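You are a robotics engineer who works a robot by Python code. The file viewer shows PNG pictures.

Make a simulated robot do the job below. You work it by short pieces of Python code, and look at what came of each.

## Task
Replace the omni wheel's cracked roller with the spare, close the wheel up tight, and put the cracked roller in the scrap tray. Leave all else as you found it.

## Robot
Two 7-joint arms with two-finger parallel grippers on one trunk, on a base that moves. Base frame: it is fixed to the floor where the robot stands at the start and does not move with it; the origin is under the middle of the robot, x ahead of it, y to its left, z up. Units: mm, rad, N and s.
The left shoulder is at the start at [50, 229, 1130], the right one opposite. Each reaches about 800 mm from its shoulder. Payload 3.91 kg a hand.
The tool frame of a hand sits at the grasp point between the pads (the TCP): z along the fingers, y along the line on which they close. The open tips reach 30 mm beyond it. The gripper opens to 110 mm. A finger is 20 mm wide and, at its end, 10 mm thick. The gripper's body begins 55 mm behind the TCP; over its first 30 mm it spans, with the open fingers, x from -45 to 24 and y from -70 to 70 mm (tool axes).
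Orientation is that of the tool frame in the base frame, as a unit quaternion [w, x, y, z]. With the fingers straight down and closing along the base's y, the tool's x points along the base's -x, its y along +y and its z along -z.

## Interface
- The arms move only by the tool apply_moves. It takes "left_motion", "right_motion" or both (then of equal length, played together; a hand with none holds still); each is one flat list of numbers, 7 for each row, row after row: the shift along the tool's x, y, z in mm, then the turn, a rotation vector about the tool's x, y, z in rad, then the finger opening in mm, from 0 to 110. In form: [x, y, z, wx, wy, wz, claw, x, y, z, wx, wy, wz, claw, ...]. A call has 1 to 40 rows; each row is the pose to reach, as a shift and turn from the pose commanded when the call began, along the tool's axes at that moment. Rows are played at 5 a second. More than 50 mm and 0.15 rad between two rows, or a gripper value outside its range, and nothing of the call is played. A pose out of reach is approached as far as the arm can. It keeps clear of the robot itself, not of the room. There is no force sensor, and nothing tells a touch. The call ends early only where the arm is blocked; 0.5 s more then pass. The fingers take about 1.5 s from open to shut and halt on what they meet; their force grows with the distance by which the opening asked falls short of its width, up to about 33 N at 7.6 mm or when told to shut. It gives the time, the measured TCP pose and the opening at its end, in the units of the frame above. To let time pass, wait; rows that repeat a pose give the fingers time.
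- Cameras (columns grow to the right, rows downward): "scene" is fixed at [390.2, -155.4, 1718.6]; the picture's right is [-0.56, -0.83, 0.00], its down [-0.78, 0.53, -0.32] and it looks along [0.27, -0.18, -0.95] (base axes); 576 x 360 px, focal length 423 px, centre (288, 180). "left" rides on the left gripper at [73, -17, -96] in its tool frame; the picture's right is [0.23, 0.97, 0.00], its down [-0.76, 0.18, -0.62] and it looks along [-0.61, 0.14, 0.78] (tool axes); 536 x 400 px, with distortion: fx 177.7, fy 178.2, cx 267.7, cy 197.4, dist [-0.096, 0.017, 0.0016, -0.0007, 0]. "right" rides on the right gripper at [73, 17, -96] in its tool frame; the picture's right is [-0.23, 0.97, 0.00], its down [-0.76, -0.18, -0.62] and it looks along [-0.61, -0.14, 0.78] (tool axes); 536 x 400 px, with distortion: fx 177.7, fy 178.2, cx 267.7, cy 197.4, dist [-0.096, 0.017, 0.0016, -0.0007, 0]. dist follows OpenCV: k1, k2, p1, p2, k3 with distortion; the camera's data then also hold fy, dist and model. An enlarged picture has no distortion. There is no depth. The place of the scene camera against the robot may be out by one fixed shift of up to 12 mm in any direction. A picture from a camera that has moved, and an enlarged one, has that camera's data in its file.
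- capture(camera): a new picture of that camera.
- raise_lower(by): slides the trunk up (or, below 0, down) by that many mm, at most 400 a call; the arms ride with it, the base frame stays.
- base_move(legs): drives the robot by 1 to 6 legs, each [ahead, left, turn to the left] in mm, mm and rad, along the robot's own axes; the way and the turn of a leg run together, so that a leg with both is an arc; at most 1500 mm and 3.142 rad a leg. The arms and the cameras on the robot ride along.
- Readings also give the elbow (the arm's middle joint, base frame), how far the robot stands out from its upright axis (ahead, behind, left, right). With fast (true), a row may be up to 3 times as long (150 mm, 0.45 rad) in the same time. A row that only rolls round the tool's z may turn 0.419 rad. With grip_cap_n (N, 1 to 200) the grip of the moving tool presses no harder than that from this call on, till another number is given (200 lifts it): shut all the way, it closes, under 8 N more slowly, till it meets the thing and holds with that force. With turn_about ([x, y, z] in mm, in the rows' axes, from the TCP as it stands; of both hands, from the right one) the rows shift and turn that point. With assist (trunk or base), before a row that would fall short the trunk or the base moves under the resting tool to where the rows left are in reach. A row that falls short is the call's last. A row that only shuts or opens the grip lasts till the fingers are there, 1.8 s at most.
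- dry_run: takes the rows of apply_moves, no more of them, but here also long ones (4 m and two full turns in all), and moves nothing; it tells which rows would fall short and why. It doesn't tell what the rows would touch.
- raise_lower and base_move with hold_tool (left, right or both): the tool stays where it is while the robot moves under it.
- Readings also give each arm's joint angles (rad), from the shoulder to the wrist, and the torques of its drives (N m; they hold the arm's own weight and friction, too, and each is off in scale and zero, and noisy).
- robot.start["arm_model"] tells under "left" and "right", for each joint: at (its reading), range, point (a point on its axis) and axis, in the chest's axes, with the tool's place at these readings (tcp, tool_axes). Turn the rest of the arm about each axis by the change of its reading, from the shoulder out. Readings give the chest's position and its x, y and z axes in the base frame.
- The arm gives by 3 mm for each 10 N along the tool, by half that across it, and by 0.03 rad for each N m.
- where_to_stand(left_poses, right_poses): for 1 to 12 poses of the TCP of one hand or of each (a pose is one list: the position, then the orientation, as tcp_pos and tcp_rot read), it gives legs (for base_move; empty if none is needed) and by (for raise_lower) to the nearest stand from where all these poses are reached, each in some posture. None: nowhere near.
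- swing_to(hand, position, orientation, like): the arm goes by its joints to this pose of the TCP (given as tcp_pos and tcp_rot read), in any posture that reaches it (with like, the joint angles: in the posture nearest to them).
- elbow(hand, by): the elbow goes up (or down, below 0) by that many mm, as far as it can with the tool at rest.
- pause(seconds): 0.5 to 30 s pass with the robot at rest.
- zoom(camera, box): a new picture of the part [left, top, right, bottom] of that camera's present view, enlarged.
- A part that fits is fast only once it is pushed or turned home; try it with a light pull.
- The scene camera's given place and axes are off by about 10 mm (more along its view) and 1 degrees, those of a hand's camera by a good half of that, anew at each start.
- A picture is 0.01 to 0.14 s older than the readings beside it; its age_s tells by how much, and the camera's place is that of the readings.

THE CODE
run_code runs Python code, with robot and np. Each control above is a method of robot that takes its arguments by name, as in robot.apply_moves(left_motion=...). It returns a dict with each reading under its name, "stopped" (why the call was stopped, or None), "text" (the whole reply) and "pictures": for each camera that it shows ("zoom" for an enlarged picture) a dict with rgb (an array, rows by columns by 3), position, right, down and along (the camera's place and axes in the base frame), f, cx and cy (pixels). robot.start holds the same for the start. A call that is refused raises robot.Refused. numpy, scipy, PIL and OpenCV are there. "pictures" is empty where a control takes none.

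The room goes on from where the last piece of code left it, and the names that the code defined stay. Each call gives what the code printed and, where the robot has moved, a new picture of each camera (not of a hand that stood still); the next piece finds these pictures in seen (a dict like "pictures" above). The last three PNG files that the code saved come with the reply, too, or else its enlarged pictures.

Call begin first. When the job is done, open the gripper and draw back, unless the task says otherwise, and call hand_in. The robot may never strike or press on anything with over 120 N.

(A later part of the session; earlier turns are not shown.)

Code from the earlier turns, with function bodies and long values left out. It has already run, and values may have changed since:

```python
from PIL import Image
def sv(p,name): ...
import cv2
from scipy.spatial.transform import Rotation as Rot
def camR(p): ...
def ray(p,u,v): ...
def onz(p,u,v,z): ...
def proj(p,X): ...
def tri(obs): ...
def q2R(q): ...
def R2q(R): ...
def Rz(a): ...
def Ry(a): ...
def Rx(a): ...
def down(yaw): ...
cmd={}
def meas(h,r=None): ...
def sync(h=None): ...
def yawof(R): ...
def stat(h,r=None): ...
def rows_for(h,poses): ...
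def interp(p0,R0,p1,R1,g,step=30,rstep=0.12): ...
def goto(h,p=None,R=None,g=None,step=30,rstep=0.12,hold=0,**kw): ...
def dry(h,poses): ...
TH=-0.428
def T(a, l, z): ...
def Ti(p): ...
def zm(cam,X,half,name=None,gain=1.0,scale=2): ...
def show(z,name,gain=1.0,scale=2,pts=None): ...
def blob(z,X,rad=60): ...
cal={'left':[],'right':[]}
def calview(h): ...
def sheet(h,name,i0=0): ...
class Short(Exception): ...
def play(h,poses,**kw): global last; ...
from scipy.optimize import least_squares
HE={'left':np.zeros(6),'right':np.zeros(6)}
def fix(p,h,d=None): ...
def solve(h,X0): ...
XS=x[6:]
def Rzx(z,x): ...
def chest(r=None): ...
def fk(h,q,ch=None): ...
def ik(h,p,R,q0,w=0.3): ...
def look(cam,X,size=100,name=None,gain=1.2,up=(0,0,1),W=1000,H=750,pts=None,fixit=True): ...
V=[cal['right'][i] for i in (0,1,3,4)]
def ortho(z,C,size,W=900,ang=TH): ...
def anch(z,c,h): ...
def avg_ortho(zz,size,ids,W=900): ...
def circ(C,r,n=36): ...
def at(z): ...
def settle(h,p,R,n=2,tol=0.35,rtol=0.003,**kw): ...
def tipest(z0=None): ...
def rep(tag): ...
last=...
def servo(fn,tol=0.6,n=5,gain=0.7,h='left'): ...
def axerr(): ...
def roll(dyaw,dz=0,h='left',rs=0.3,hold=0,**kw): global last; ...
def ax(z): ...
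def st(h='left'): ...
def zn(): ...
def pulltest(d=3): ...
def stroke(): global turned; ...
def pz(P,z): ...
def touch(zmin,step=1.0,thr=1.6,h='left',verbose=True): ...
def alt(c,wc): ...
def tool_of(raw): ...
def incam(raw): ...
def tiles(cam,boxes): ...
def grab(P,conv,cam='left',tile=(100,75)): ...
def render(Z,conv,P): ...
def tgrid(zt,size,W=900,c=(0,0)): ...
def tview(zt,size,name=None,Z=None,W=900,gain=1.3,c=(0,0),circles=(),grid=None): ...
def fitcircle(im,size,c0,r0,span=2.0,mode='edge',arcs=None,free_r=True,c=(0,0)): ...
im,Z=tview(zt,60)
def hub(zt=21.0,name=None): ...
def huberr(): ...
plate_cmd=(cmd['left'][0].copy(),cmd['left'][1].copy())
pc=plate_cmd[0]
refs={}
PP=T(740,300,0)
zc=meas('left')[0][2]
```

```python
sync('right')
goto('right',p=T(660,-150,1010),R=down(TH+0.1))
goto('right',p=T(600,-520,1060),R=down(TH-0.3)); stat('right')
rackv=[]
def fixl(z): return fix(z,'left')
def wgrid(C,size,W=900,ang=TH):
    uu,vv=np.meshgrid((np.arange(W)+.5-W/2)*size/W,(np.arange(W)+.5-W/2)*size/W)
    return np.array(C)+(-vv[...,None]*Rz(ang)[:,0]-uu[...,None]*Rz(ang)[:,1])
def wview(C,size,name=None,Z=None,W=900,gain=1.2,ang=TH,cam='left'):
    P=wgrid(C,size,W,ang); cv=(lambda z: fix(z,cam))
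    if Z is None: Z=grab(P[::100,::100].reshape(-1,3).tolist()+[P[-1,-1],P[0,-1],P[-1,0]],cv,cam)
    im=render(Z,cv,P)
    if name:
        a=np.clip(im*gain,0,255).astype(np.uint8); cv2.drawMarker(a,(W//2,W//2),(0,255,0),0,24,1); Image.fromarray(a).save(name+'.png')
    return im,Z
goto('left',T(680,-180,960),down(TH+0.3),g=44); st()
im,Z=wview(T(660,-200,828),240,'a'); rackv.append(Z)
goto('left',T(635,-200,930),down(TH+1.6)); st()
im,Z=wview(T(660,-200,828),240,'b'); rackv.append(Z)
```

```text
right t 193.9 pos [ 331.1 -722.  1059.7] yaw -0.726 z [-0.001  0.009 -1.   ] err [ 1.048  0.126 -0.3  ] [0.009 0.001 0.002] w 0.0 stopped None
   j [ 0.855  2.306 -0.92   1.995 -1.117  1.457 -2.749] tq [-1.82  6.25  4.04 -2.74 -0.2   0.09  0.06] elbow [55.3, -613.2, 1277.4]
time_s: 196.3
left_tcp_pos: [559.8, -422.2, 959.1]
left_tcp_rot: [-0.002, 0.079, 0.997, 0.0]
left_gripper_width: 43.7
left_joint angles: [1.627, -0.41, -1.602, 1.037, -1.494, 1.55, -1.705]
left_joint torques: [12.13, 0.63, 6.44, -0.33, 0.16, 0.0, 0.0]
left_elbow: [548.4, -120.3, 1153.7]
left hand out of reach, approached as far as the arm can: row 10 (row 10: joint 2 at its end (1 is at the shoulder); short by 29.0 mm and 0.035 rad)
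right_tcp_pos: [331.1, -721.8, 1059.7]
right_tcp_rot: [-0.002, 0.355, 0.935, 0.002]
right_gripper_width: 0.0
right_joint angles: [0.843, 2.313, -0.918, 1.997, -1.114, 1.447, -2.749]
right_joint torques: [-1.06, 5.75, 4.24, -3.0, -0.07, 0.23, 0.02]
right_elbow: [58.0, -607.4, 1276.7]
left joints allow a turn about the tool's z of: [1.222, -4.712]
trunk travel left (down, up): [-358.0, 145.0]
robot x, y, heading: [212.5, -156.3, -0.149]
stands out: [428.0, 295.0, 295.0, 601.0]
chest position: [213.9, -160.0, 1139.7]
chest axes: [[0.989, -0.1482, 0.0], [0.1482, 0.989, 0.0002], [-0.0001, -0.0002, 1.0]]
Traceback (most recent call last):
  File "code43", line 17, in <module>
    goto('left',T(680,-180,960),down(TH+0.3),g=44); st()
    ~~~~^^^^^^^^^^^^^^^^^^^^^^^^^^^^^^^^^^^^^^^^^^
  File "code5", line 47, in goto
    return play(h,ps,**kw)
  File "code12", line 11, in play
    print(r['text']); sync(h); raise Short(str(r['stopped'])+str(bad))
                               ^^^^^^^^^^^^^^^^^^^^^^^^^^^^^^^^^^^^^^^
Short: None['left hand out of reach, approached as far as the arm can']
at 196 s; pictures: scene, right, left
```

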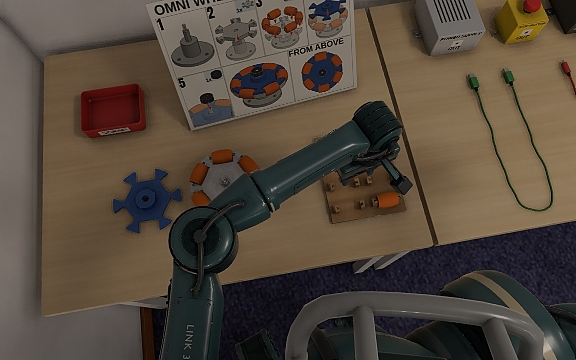

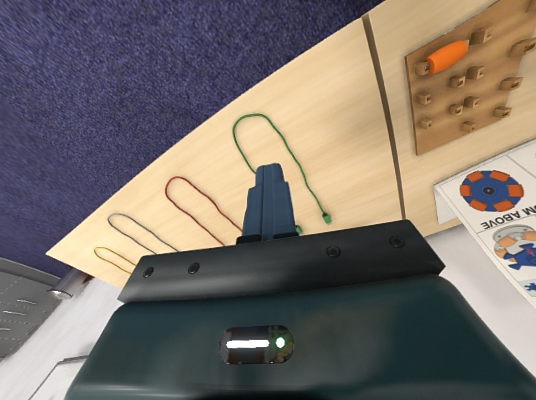

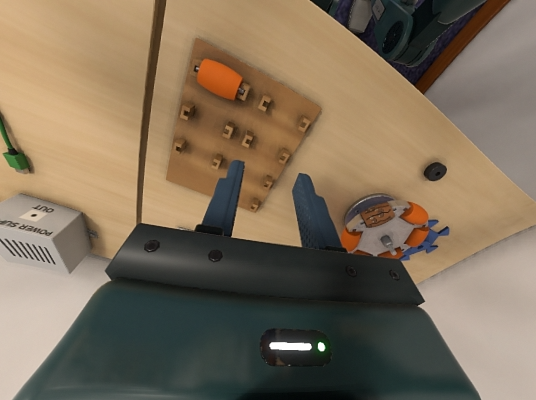

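```python
im,Z=wview(T(680,-200,825),260,'a'); rackv.append(Z)
goto('left',T(720,60,975),down(TH+0.8)); 
goto('left',T(703,210,970),down(TH+np.radians(151)),g=0); goto('left',T(703,210,935)); st()
AR=np.radians(-118.9)                       # direction of the cracked roller from the axis (table frame)
er=T(np.cos(AR),np.sin(AR),0); et=T(-np.sin(AR),np.cos(AR),0)   # outward, tangential (-29 deg)
RCEN=at(860)+63.5*er
def Rroll(theta): # tool x=-et, leaning outward by theta
    return Rzx(-np.sin(theta)*er-np.cos(theta)*np.array([0,0,1.]),-et)
Rg=Rroll(np.radians(35)); Pg=RCEN-25.5*Rg[:,2]
print(Ti(RCEN),Ti(Pg),Ti(Rg[:,1]))
vl=look('left',RCEN,110,'b')
ps=[];p0,R0=cmd['right']
for p1,R1 in [(T(640,-200,980),down(TH-0.5)),(Pg+[0,0,50],Rg),(Pg,Rg)]:
    ps+=interp(p0,R0,p1,R1,40,50,0.15); p0,R0=p1,R1
dry('right',ps)
print(ik('right',Pg,Rg,np.array([-1.0,2.3,0.8,2,-1,0.7,-1.5])))
```

```text
t 202.6 rel axis [-27.4   97.06 935.4 ] yaw-TH 2.643 tilt [ 0.004 -0.   ] err [1.23 2.01 0.4 ] w 0.0 j7 0.23 tq [13.69, -0.58, 7.49, -0.39, 0.05, 0.02, -0.01] elb [ 467.  396. 1151.]
[702.034  58.364 860.   ] [694.966  45.56  880.888] [0.396 0.717 0.574]
every row is in reach
(array([-1.132,  2.546,  0.777,  2.135, -2.247,  0.42 , -0.414]), np.float64(58.068528142169214))
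at 203 s; pictures: scene, left, a.png, b.png
```

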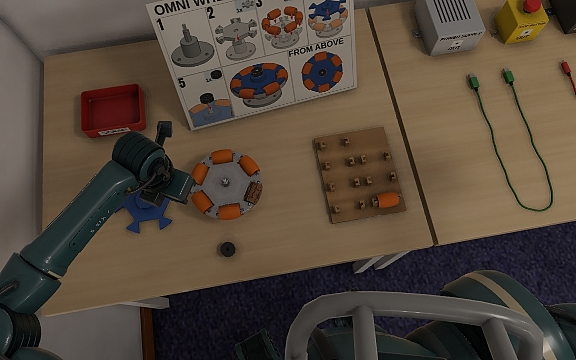

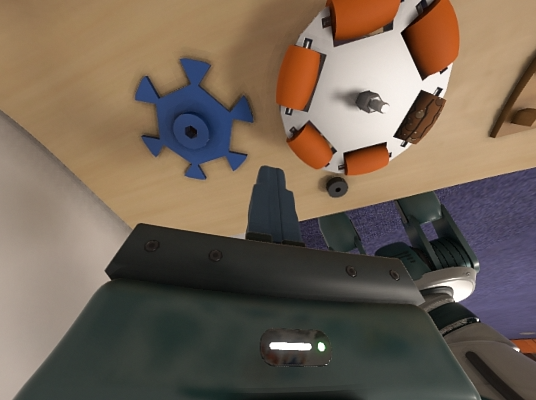

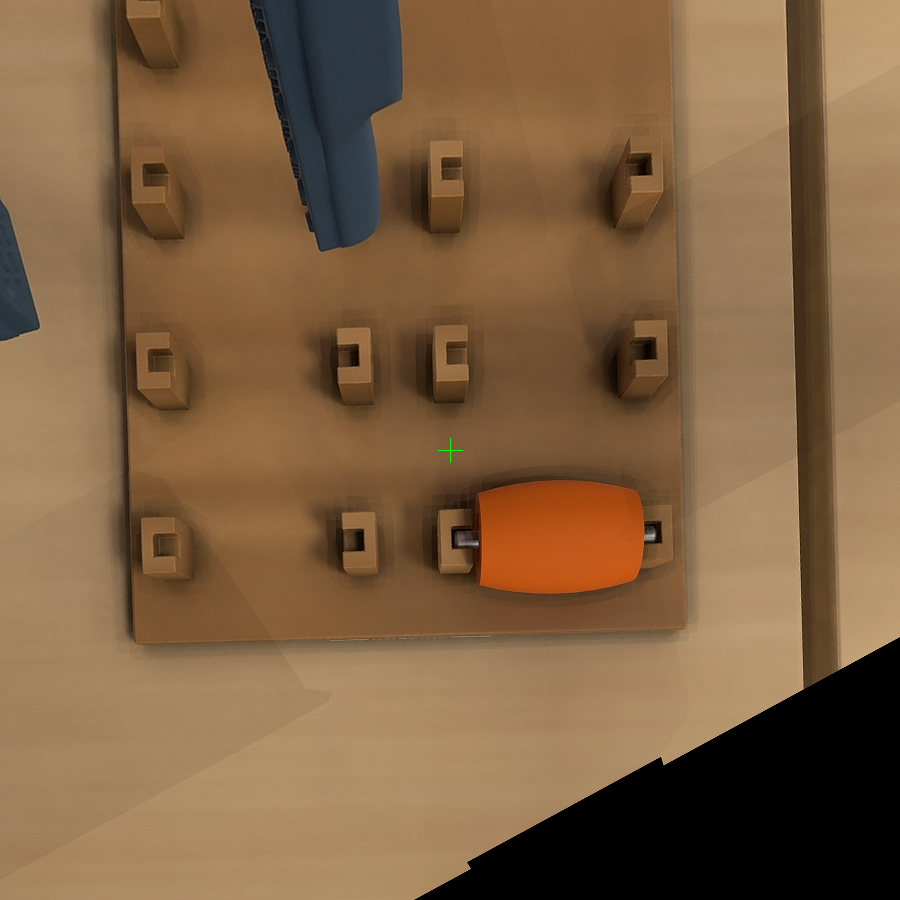

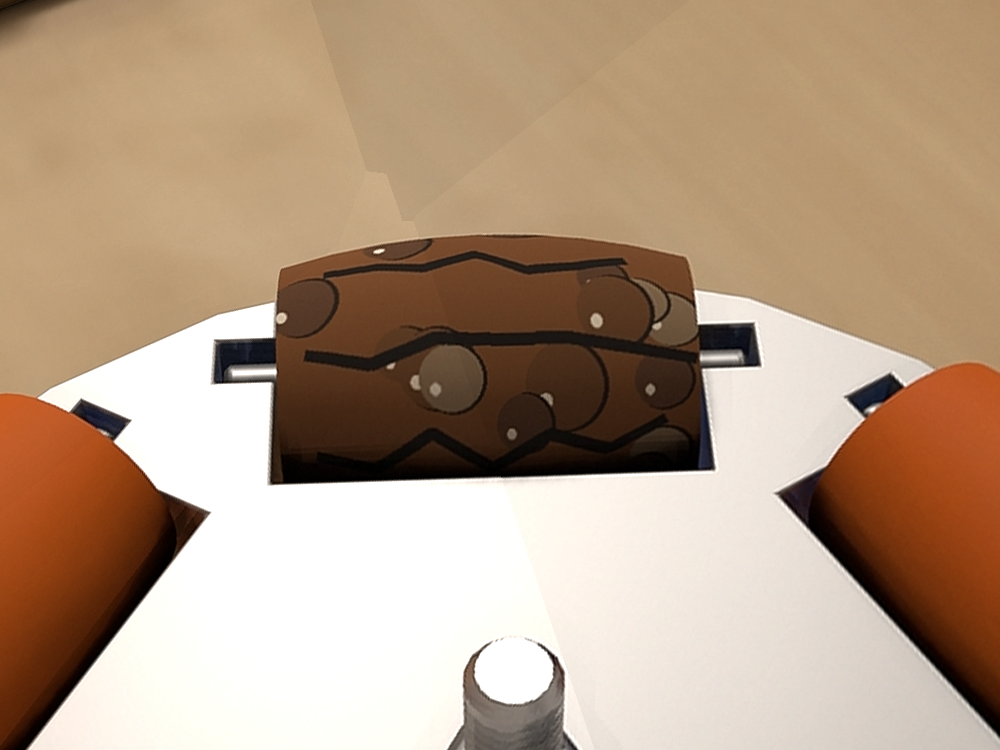

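```python
def sr():
    p,R=meas('right'); print('t %.1f'%last['time_s'],'R pos',Ti(p).round(2),'err',Ti(p-cmd['right'][0]).round(2),Rot.from_matrix(R@cmd['right'][1].T).as_rotvec(),'w',last['right_gripper_width'],'j',last['right_joint angles'],'tq',last['right_joint torques'][:4],'elb',Ti(last['right_elbow']).round())
sync('right')
TA=TH+0.023
Rrack=down(TA-np.pi/2)
goto('right',T(655,-300,1000),down(TH-0.9),g=44); sr()
goto('right',T(655,-232,930),Rrack); sr()
im,Z=wview(T(680,-200,825),260,'a',cam='right'); rackv.append(Z)
for zz in [815,820,825,830]:
    A=wview(T(655,-195,zz),170,Z=rackv[0],W=680)[0]; B=wview(T(655,-195,zz),170,Z=rackv[1],cam='right',W=680)[0]
    globals()['m%d'%zz]=np.vstack([A[230:450],B[230:450]])
Image.fromarray(np.vstack([np.hstack([m815,m820]),np.hstack([m825,m830])])).save('b.png')
```

```text
t 204.7 R pos [ 655.73 -300.88 1000.5 ] err [ 0.73 -0.88  0.5 ] [0.004 0.005 0.001] w 44.3 j [-0.033, 1.984, 0.037, 2.276, -1.246, 1.311, -1.288] tq [5.57, 6.44, 3.32, -2.55] elb [ 474. -527. 1264.]
t 206.3 R pos [ 654.01 -233.51  929.4 ] err [-0.99 -1.51 -0.6 ] [ 0.003 -0.001 -0.004] w 44.3 j [-0.562, 2.269, 0.278, 2.302, -1.337, 0.909, -0.363] tq [7.83, 4.57, 2.9, -1.6] elb [ 557. -454. 1300.]
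at 206 s; pictures: scene, right, a.png, b.png
```

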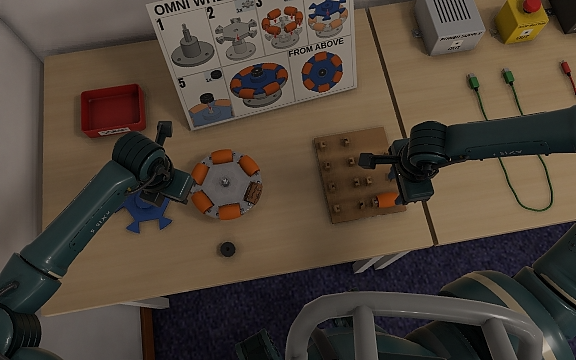

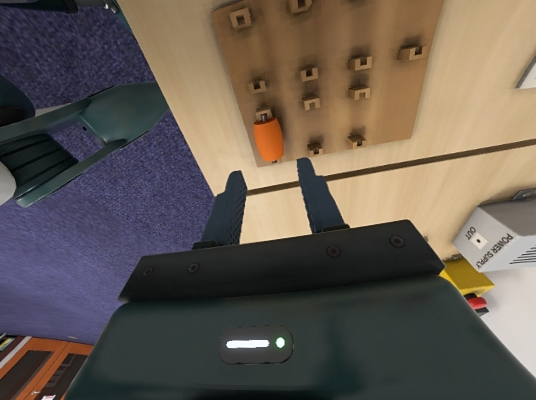

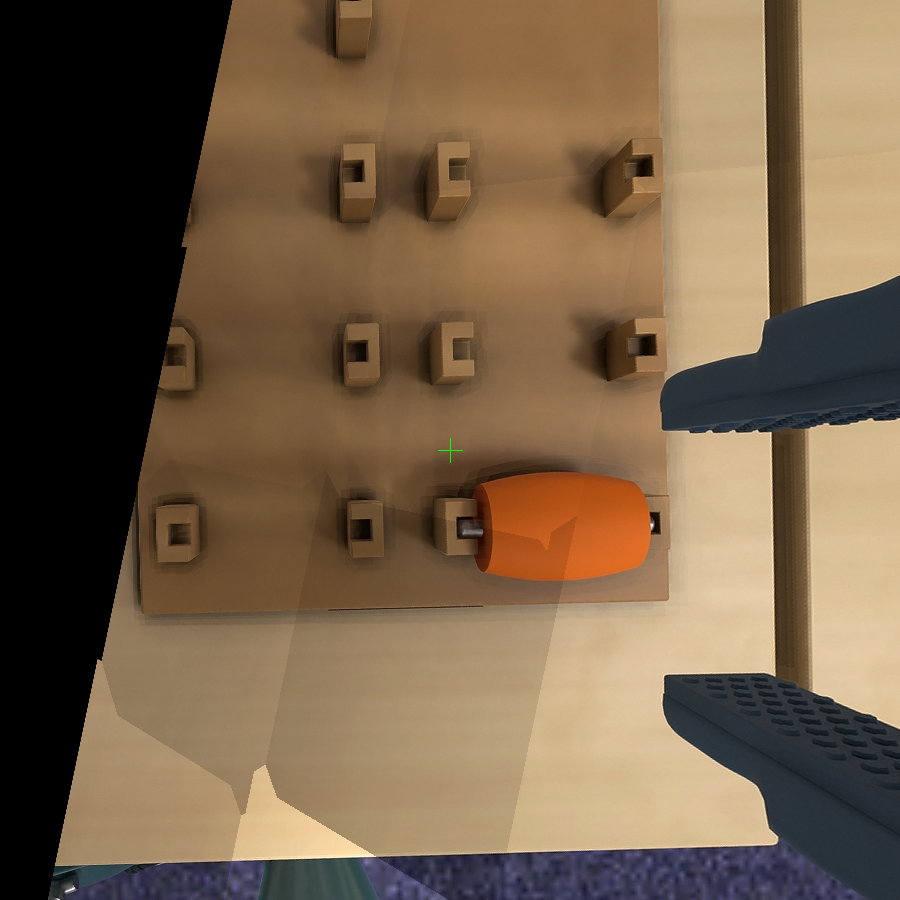

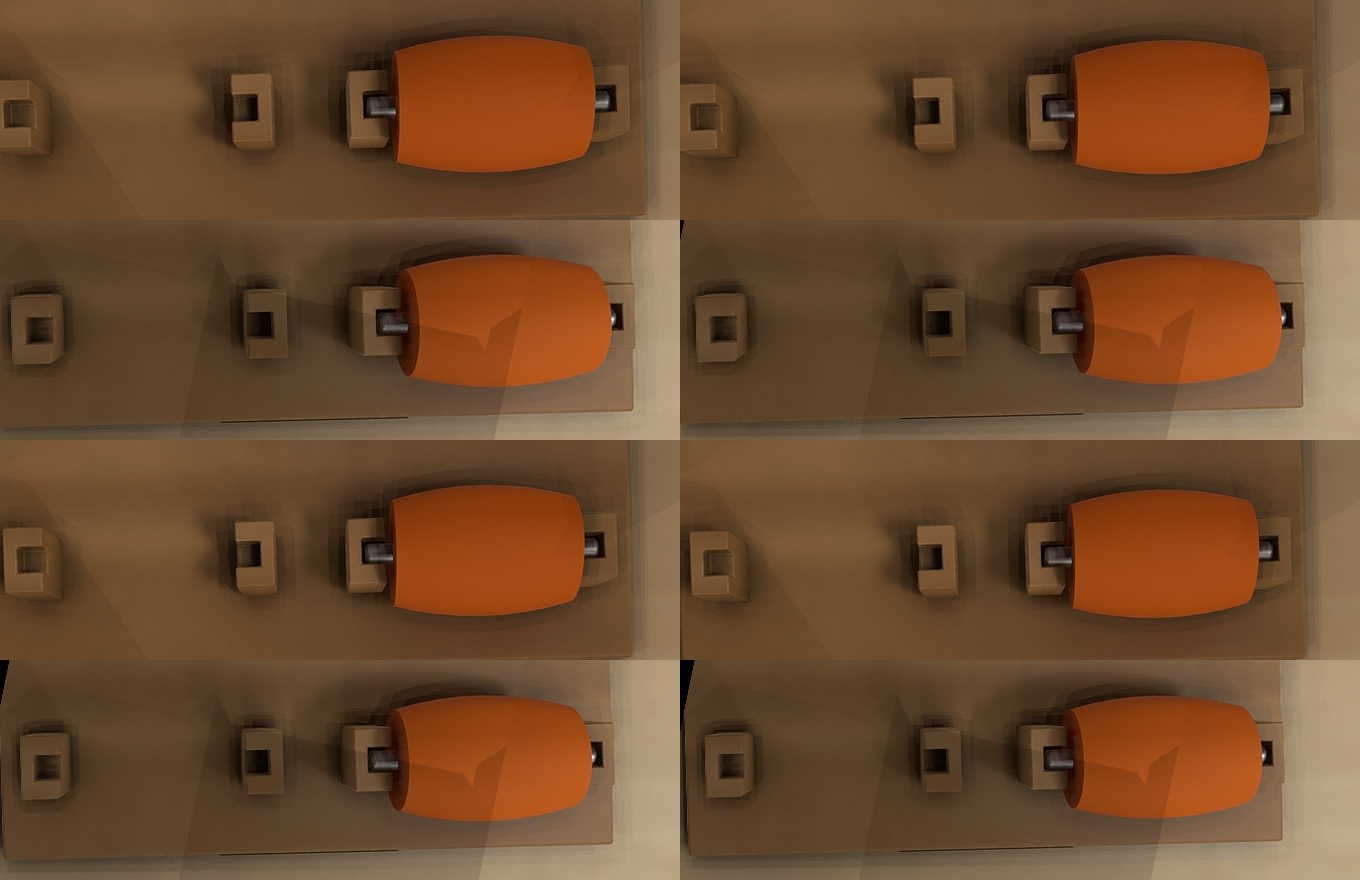

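```python
goto('right',T(650,-140,950),down(TH-0.9),g=40); sr()
Pa=Pg-60*Rg[:,2]
ps=interp(*cmd['right'],Pa,Rg,40,20,0.1); dry('right',ps)
for i in range(0,len(ps),3):
    play('right',ps[i:i+3]); sr()
vl=look('left',RCEN+[0,0,10],130,'a',1.0); vr=look('right',RCEN,130,'b')
```

```text
t 207.9 R pos [ 650.05 -140.02  950.  ] err [ 0.05 -0.02  0.  ] [-0.001 -0.002  0.001] w 40.4 j [-0.81, 2.435, 0.702, 2.232, -1.271, 1.014, -0.773] tq [10.42, 1.82, 3.04, -1.78] elb [ 606. -395. 1292.]
right hand would fall short: row 8 (row 8: joint 1, 2 at its end (1 is at the shoulder); short by 4.0 mm and 0.017 rad; another posture of the arm reaches the last pose; with assist the robot looks for a place from which the rows are in reach)
t 209.0 R pos [660.42 -80.12 943.  ] err [-0.2   1.6   0.49] [-0.004  0.007 -0.002] w 40.4 j [-0.925, 2.487, 0.81, 2.239, -1.522, 0.855, -0.672] tq [10.86, 1.3, 3.24, -1.7] elb [ 622. -378. 1280.]
t 210.2 R pos [671.12 -24.78 933.6 ] err [-0.13 -1.36 -1.43] [-0.003  0.     0.   ] w 40.4 j [-1.028, 2.557, 0.85, 2.224, -1.873, 0.693, -0.518] tq [11.25, 0.65, 3.48, -1.52] elb [ 642. -352. 1264.]
time_s: 211.3
left_tcp_pos: [727.4, -98.1, 937.3]
left_tcp_rot: [0.001, 0.895, -0.447, 0.002]
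left_gripper_width: 0.0
left_joint angles: [1.62, 0.565, -1.672, 1.58, -1.532, 1.492, 0.23]
left_joint torques: [13.41, -0.22, 7.61, -0.37, 0.08, 0.06, 0.01]
left_elbow: [589.3, 166.8, 1152.5]
right_tcp_pos: [621.8, -272.1, 930.5]
right_tcp_rot: [0.131, 0.433, 0.851, 0.266]
right_gripper_width: 40.4
right_joint angles: [-1.148, 2.562, 0.925, 2.189, -2.121, 0.656, -0.445]
right_joint torques: [11.15, 0.32, 4.11, -0.76, -0.71, -0.37, 0.08]
right_elbow: [452.7, -584.8, 1237.6]
right hand out of reach, approached as far as the arm can: row 2 (row 2: joint 1, 2 at its end (1 is at the shoulder); short by 4.0 mm and 0.017 rad)
right joints allow a turn about the tool's z of: [3.316, -2.443]
trunk travel left (down, up): [-358.0, 145.0]
robot x, y, heading: [212.5, -156.3, -0.149]
stands out: [589.0, 295.0, 442.0, 456.0]
chest position: [214.3, -158.2, 1135.2]
chest axes: [[0.989, -0.1482, 0.0], [0.1482, 0.989, 0.0001], [0.0, -0.0001, 1.0]]
Traceback (most recent call last):
  File "code46", line 6, in <module>
    play('right',ps[i:i+3]); sr()
    ~~~~^^^^^^^^^^^^^^^^^^^
  File "code12", line 11, in play
    print(r['text']); sync(h); raise Short(str(r['stopped'])+str(bad))
                               ^^^^^^^^^^^^^^^^^^^^^^^^^^^^^^^^^^^^^^^
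Short: None['right hand out of reach, approached as far as the arm can']
at 211 s; pictures: scene, right
```

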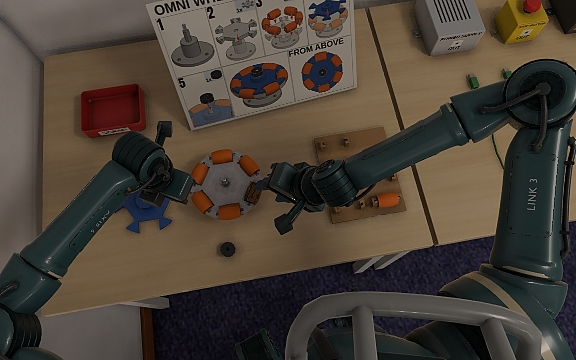

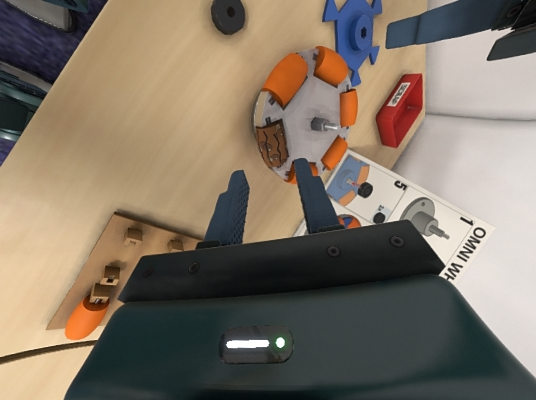

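```python
goto('right',T(650,-140,980),down(TH-0.9)); goto('right',T(600,-400,1060),down(TH-0.6)); sr()
seed=np.array([1.8,0.8,-1.5,2.0,-1.3,1.6,-1.0])
for nm,p,R in [('here',*cmd['right']),('park',T(560,-480,1060),down(TH-0.6)),('grasp',Pg,Rg),('spare',T(657,-232,852),Rrack),('cradle',T(655,-151,852),Rrack)]:
    q,e=ik('right',p,R,seed); print(nm,q,round(e,2),Ti(fk('right',q)[2][3]).round())
qa=np.array(last['right_joint angles']); qb,e=ik('right',*cmd['right'],np.array([1.8,1.2,-1.9,2.2,-1.2,1.4,-1.8]))
print(qb,e)
for s in np.linspace(0,1,9):
    p,R,pts=fk('right',qa+(qb-qa)*s); print(round(s,2),Ti(p).round(),Ti(pts[3]).round(),Ti(pts[5]).round())
```

```text
t 216.1 R pos [ 599.31 -399.6  1061.5 ] err [-0.69  0.4   1.5 ] [-0.004 -0.003  0.006] w 40.4 j [0.852, 2.161, -0.668, 2.293, -1.117, 1.517, -1.97] tq [-0.73, 4.83, 3.51, -2.88] elb [ 337. -548. 1261.]
here [ 1.854  1.866 -1.357  2.288 -1.3    1.987 -1.792] 0.0 [ 387. -571. 1124.]
park [ 1.714  2.145 -1.227  2.213 -1.344  1.987 -2.16 ] 0.0 [ 300. -563. 1125.]
grasp [ 1.303  0.618 -1.622  2.018 -2.27   1.008 -0.801] 0.0 [ 661. -348. 1069.]
spare [ 1.43   1.248 -1.785  2.235 -1.826  1.328 -0.292] 0.0 [ 561. -506. 1119.]
cradle [ 1.408  0.964 -1.741  2.173 -1.824  1.376 -0.073] 0.0 [ 621. -443. 1105.]
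[ 1.854  1.866 -1.357  2.288 -1.3    1.987 -1.792] 0.000629871080865374
0.0 [ 599. -399. 1061.] [ 337. -547. 1258.] [ 598. -399. 1251.]
0.12 [ 595. -403. 1059.] [ 333. -554. 1236.] [ 595. -406. 1249.]
0.25 [ 592. -405. 1057.] [ 333. -561. 1215.] [ 593. -412. 1246.]
0.38 [ 591. -406. 1054.] [ 336. -565. 1194.] [ 592. -415. 1244.]
0.5 [ 591. -406. 1053.] [ 342. -569. 1175.] [ 592. -416. 1243.]
0.62 [ 592. -404. 1052.] [ 351. -571. 1159.] [ 594. -414. 1242.]
0.75 [ 594. -403. 1053.] [ 362. -572. 1144.] [ 596. -411. 1243.]
0.88 [ 597. -401. 1056.] [ 374. -572. 1132.] [ 598. -406. 1246.]
1.0 [ 600. -400. 1060.] [ 387. -571. 1124.] [ 600. -400. 1250.]
at 216 s; pictures: scene, right
```

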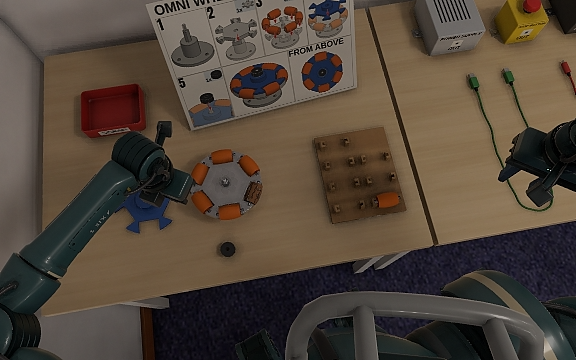

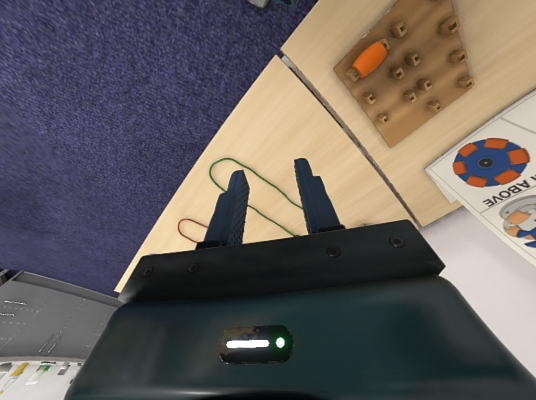

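```python
Pt,Rt=T(650,-280,1030),down(TH-0.8)
qb,e=ik('right',Pt,Rt,np.array([1.9,1.3,-1.9,2.2,-1.3,1.6,-1.3])); print(qb,e)
for s in np.linspace(0,1,7):
    p,R,pts=fk('right',qa+(qb-qa)*s); print(round(s,2),Ti(p).round(),Ti(pts[3]).round(),Ti(pts[5]).round())
assert e<1
r=robot.swing_to(hand='right',position=[float(x) for x in Pt],orientation=R2q(Rt),like=[float(x) for x in qb]); last=r; sync('right'); sr(); print(r['stopped'])
```

```text
[ 2.06   1.439 -1.775  2.283 -1.337  1.742 -1.205] 0.0001368778123699864
0.0 [ 599. -399. 1061.] [ 337. -547. 1258.] [ 598. -399. 1251.]
0.17 [ 603. -386. 1041.] [ 350. -562. 1214.] [ 605. -404. 1230.]
0.33 [ 611. -364. 1026.] [ 374. -570. 1177.] [ 616. -395. 1213.]
0.5 [ 621. -339. 1018.] [ 407. -570. 1153.] [ 629. -375. 1204.]
0.67 [ 631. -314. 1016.] [ 443. -564. 1142.] [ 641. -346. 1203.]
0.83 [ 640. -294. 1020.] [ 478. -553. 1146.] [ 648. -313. 1209.]
1.0 [ 650. -280. 1030.] [ 508. -539. 1164.] [ 650. -280. 1220.]
t 218.9 R pos [ 649.93 -277.8  1030.1 ] err [0. 0. 0.] [0. 0. 0.] w 40.4 j [1.457, 1.435, -1.185, 2.293, -1.4, 1.787, -1.189] tq [5.57, 1.51, 3.62, -1.24] elb [ 515. -539. 1152.]
None
at 219 s; pictures: scene, right
```

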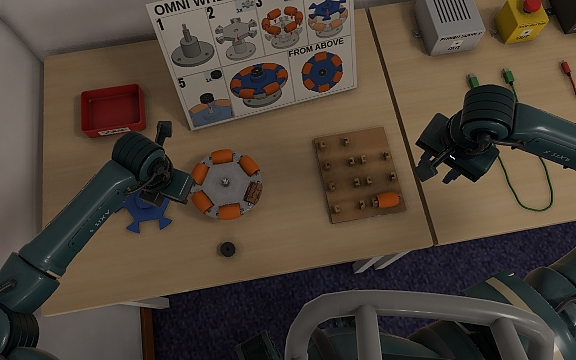

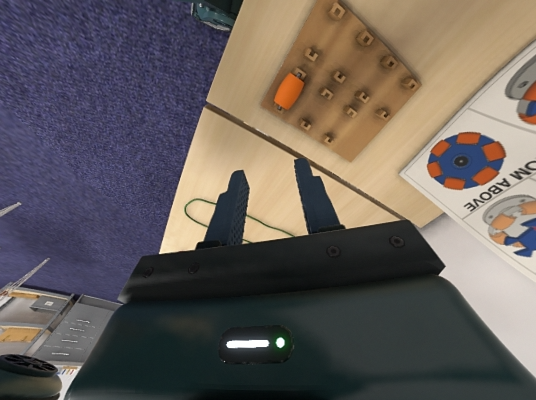

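```python
goto('right',T(660,-140,965),down(TH-0.7)); sr()
ps=interp(*cmd['right'],Pa,Rg,40,20,0.1); dry('right',ps)
for i in range(0,len(ps),3):
    play('right',ps[i:i+3]); sr()
vl=look('left',RCEN+[0,0,10],130,'a',1.0); vr=look('right',RCEN,130,'b')
```

```text
t 220.8 R pos [ 660.71 -140.    963.9 ] err [ 0.71 -0.   -1.1 ] [-0.001  0.003  0.004] w 40.4 j [1.346, 0.937, -1.325, 2.196, -1.637, 1.702, -0.927] tq [10.53, 1.1, 4.26, 0.19] elb [ 626. -434. 1117.]
every row is in reach
t 222.0 R pos [666.15 -89.05 953.2 ] err [ 0.04 -0.86 -0.15] [ 0.004  0.002 -0.004] w 40.4 j [1.29, 0.867, -1.319, 2.217, -1.806, 1.534, -0.911] tq [9.99, 1.23, 4.34, 0.78] elb [ 633. -419. 1098.]
t 223.0 R pos [672.51 -38.66 942.1 ] err [ 0.29 -2.28  0.41] [ 0.001 -0.    -0.001] w 40.4 j [1.222, 0.796, -1.335, 2.211, -2.014, 1.367, -0.906] tq [10.19, 0.98, 4.17, 1.05] elb [ 639. -403. 1080.]
t 223.9 R pos [677.9   13.37 930.4 ] err [-0.43 -2.06  0.36] [0.003 0.004 0.001] w 40.4 j [1.141, 0.712, -1.358, 2.173, -2.243, 1.196, -0.901] tq [11.44, 0.0, 4.55, 1.0] elb [ 643. -380. 1057.]
at 224 s; pictures: scene, right, a.png, b.png
```

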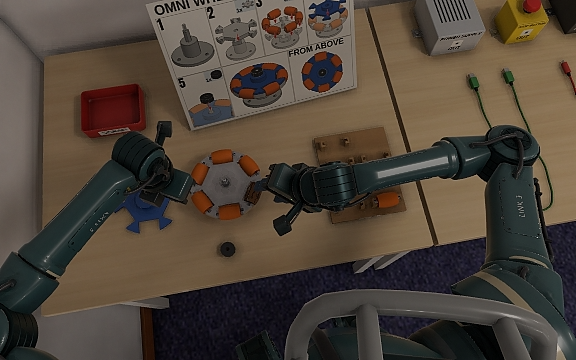

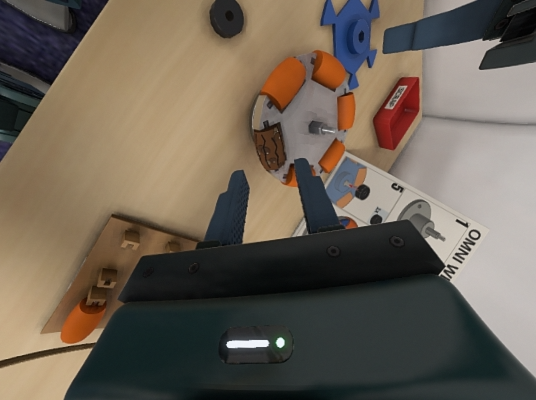

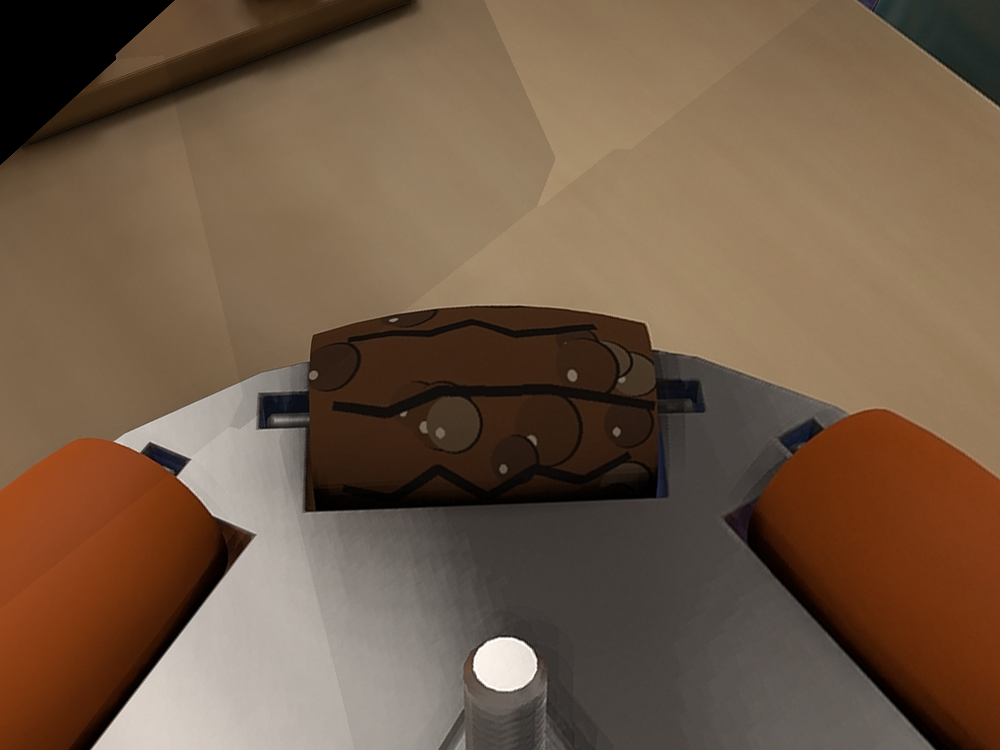

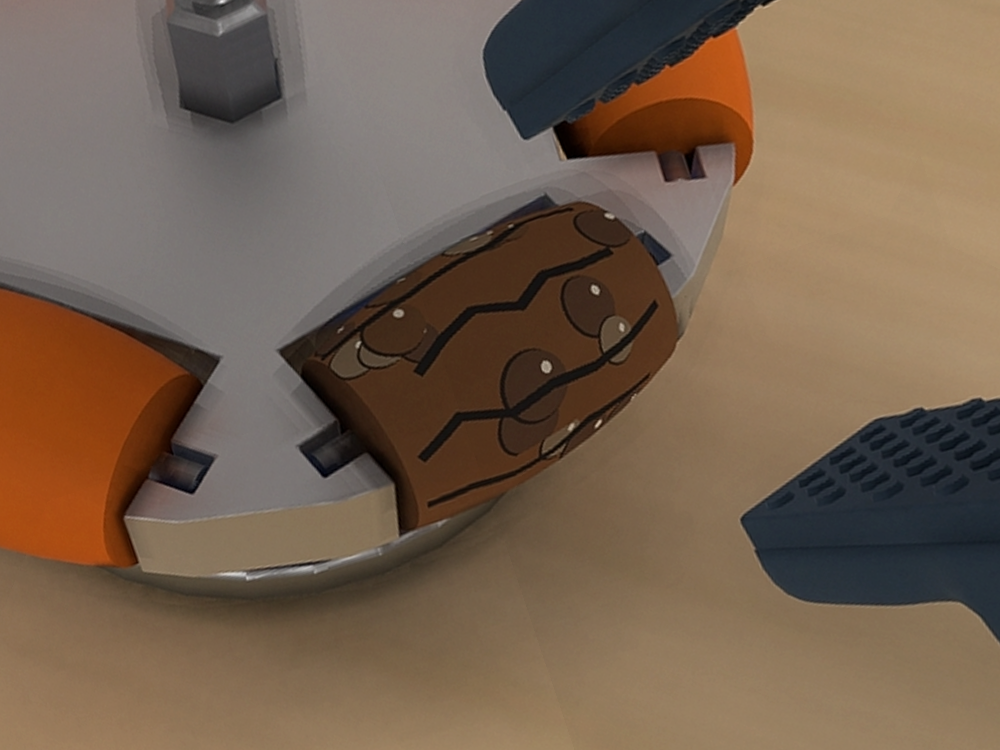

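```python
tsr=[];rsr=[]
for c in cal['right']:
    p,R=c['pose']; tsr.append(R.T@(c['z']['position']-p)); rsr.append(Rot.from_matrix(R.T@camR(c['z'])).as_rotvec())
TCr=np.mean(tsr,0); RCr=Rot.from_rotvec(np.mean(rsr,0)).as_matrix(); print(TCr,np.std(tsr,0))
def incamr(raw):
    q=dict(raw); q['position']=TCr.copy(); q['right'],q['down'],q['along']=RCr.T
    return fix(q,'right')
def tviewr(zt,size,name=None,Z=None,W=900,gain=1.3,c=(0,0),pts=None):
    P=tgrid(zt,size,W,c)
    if Z is None: Z=grab(P[::100,::100].reshape(-1,3).tolist()+[P[-1,-1],P[0,-1],P[-1,0]],incamr,'right')
    im=render(Z,incamr,P)
    if name:
        a=np.clip(im*gain,0,255).astype(np.uint8); k=W/size
        cv2.drawMarker(a,(int(W/2+c[1]*k),int(W/2-c[0]*k)),(0,255,0),0,24,1)
        Image.fromarray(a).save(name+'.png')
    return im,Z
goto('right',Pg-20*Rg[:,2]+T(0.3,1.5,0),step=8,hold=1); sr()
vl=look('left',RCEN+[0,0,5],100,'a',1.2); tviewr(30,90,'b'); tviewr(45.5,90,'c');
```

```text
[ 73.009  16.292 -95.027] [1.097 0.814 0.366]
t 225.6 R pos [688.65  34.87 897.7 ] err [-1.08 -2.15  0.43] [0.003 0.004 0.001] w 40.4 j [1.122, 0.642, -1.417, 2.061, -2.3, 1.129, -0.906] tq [11.27, 0.19, 4.53, 1.51] elb [ 647. -361. 1042.]
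at 226 s; pictures: scene, right, a.png, b.png, c.png
```

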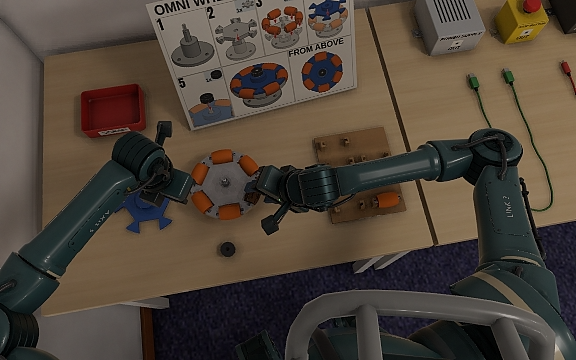

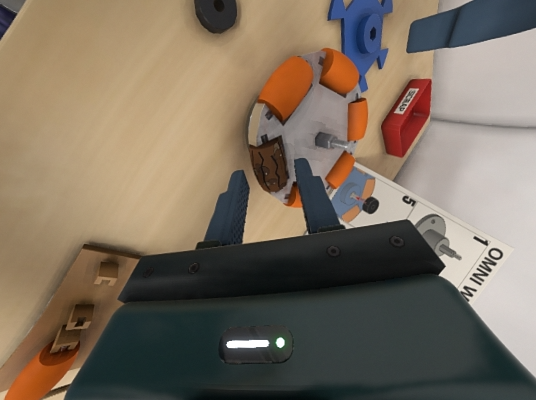

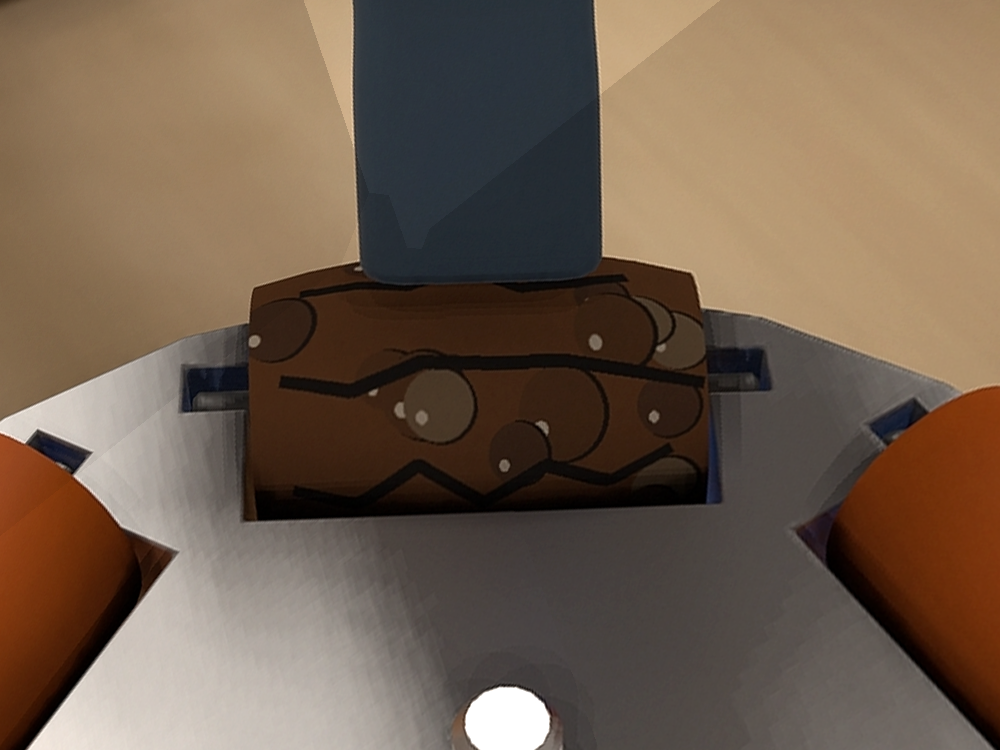

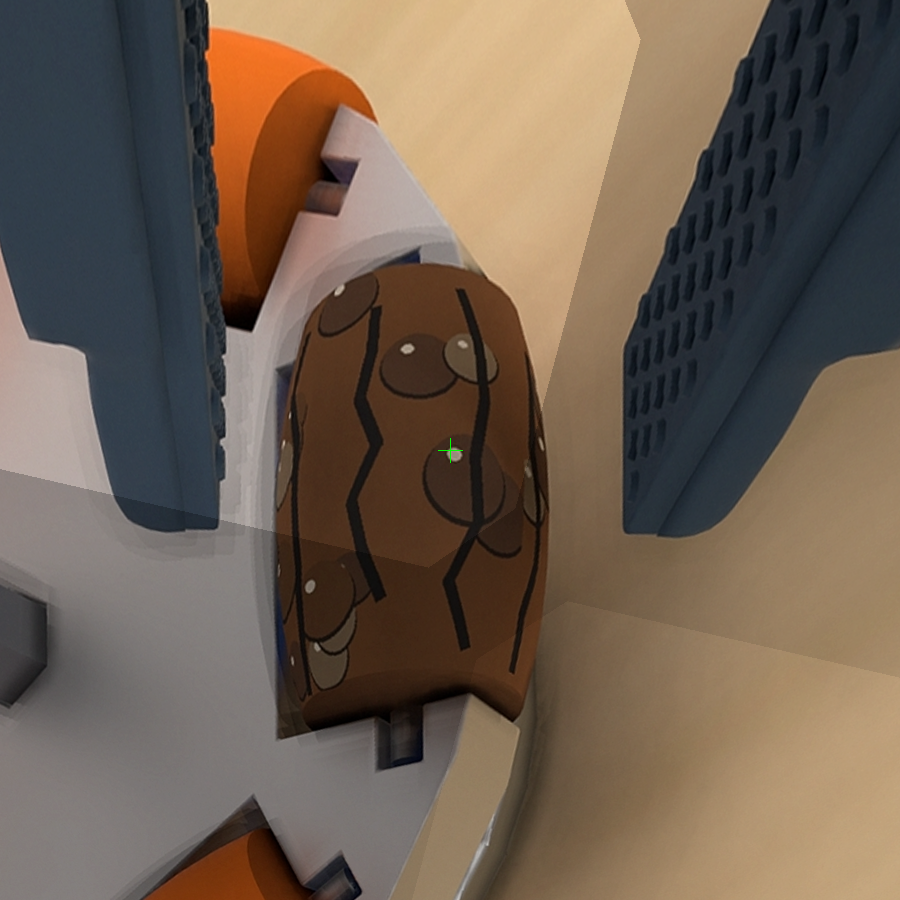

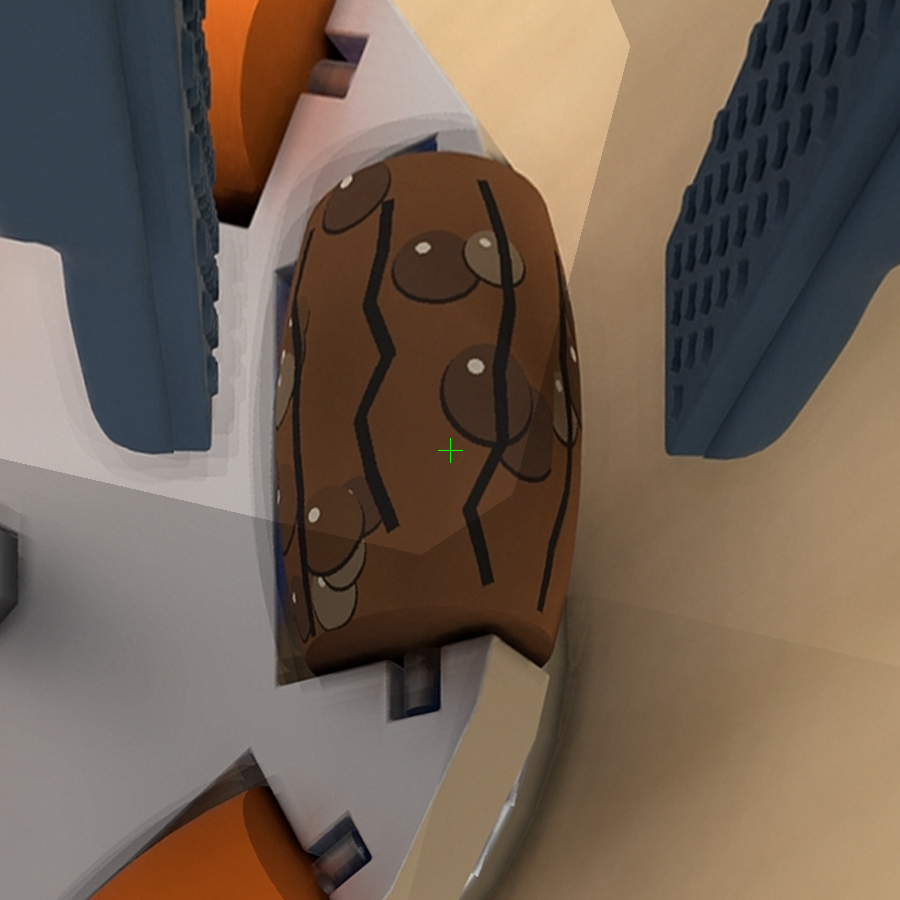

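```python
goto('left',g=40,hold=1); print(last['left_gripper_width'],last['right_gripper_width'])
imL,ZL=tview(30,60,'a',gain=2.2); imR,ZR=tviewr(30,60,'b',gain=2.2)
print(incam(ZL[0])['position'],incamr(ZR[0])['position'])
```

```text
40.1 40.4
[ 77.909 -21.598 -99.567] [ 71.418  16.661 -94.693]
at 227 s; pictures: scene, left, a.png, b.png
```

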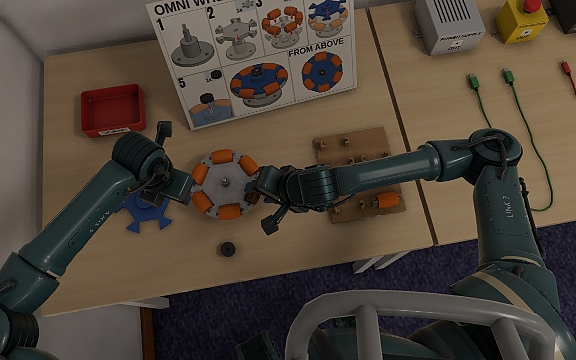

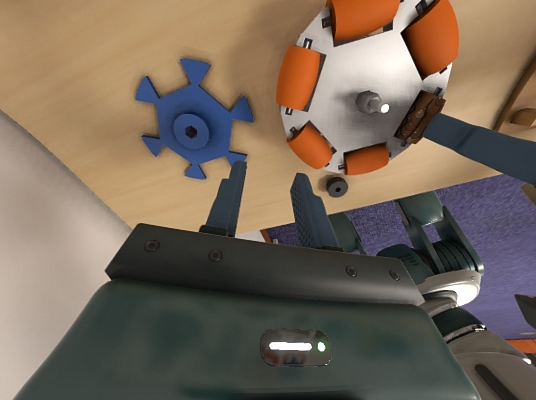

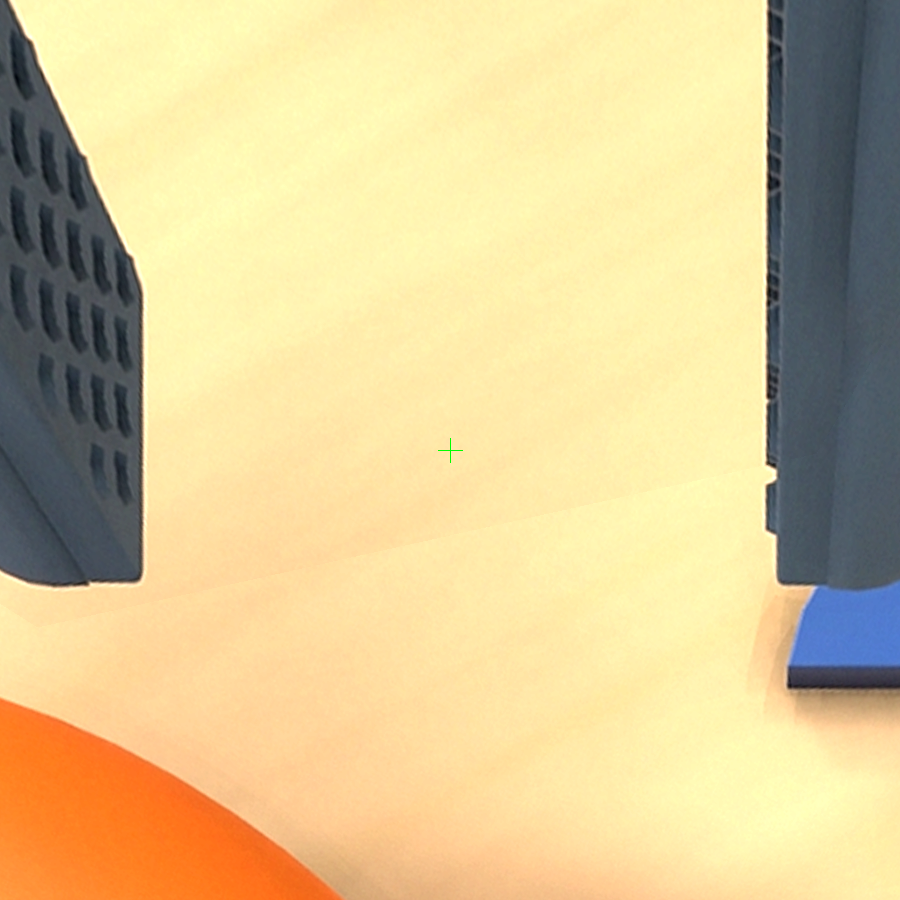

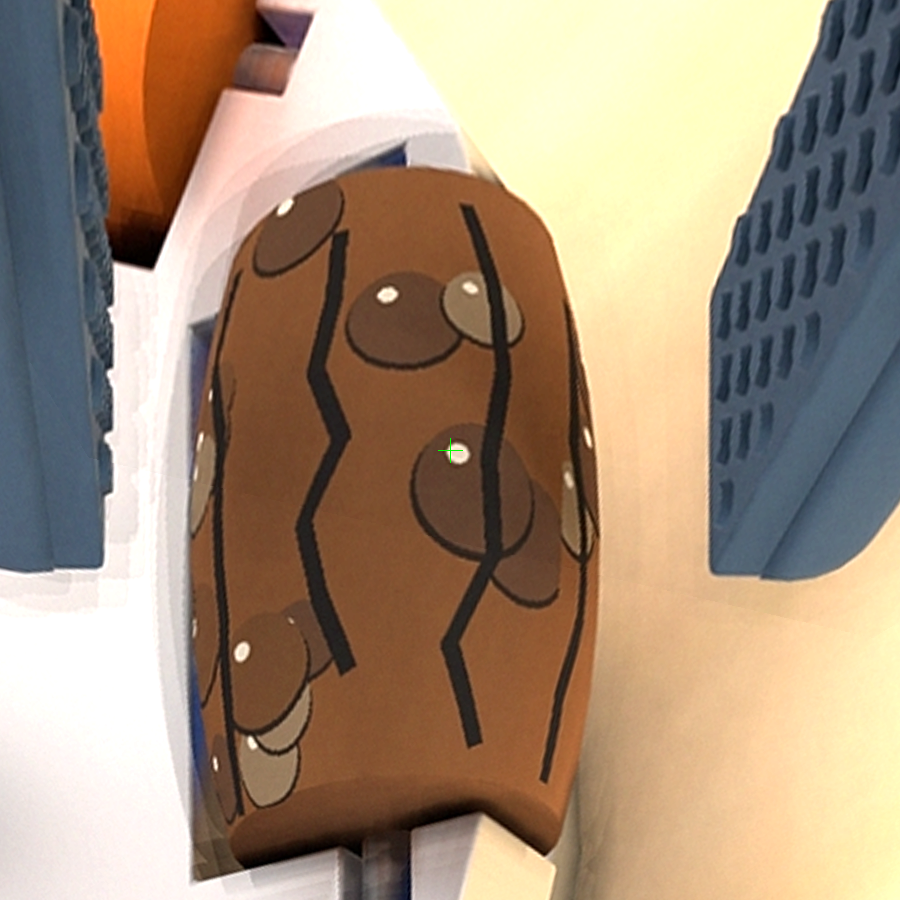

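```python
goto('left',g=0,hold=1)
base_=dict(ZR[0]); base_['position']=TCr.copy(); base_['right'],base_['down'],base_['along']=RCr.T
def t2(u,v): return np.array([(v-450)/15,-(u-450)/15,30.])
obsF=[(proj(fix(base_,'right'),t2(u,v))[0],np.array(P,float)) for (u,v),P in [((104,569),(9.7,21.28,30)),((710,575),(9.7,-21.28,30)),((710,300),(-9.7,-21.28,30))]]
def res(x):
    o=[]
    for c in V:
        q=fix(c['z'],'right',x); dist=np.linalg.norm(q['position']-XS)
        o+=list((proj(q,XS)[0]-c['b'][1])*dist/q['f']/1.2)
    q=fix(base_,'right',x)
    for uv,P in obsF: o+=list((proj(q,P)[0]-uv)*145/q['f']/0.15)
    return np.r_[o,x[:3]/5,x[3:6]/0.008]
s=least_squares(res,HE['right'],x_scale=[1,1,1,.01,.01,.01]); print(s.x,s.fun); HE['right']=s.x
print(incamr(ZR[0])['position'])
tviewr(45.5,90,'a',ZR if False else None);
```

```text
[-0.778 -0.549 -6.379 -0.004 -0.005 -0.005] [-0.308 -0.391 -1.099  2.326  1.448 -0.547  0.232 -0.409  0.198 -1.033 -0.461  0.58   0.243  0.327 -0.156 -0.11  -1.276 -0.445 -0.579 -0.649]
[ 77.474  16.538 -99.675]
at 228 s; pictures: scene, left, a.png
```

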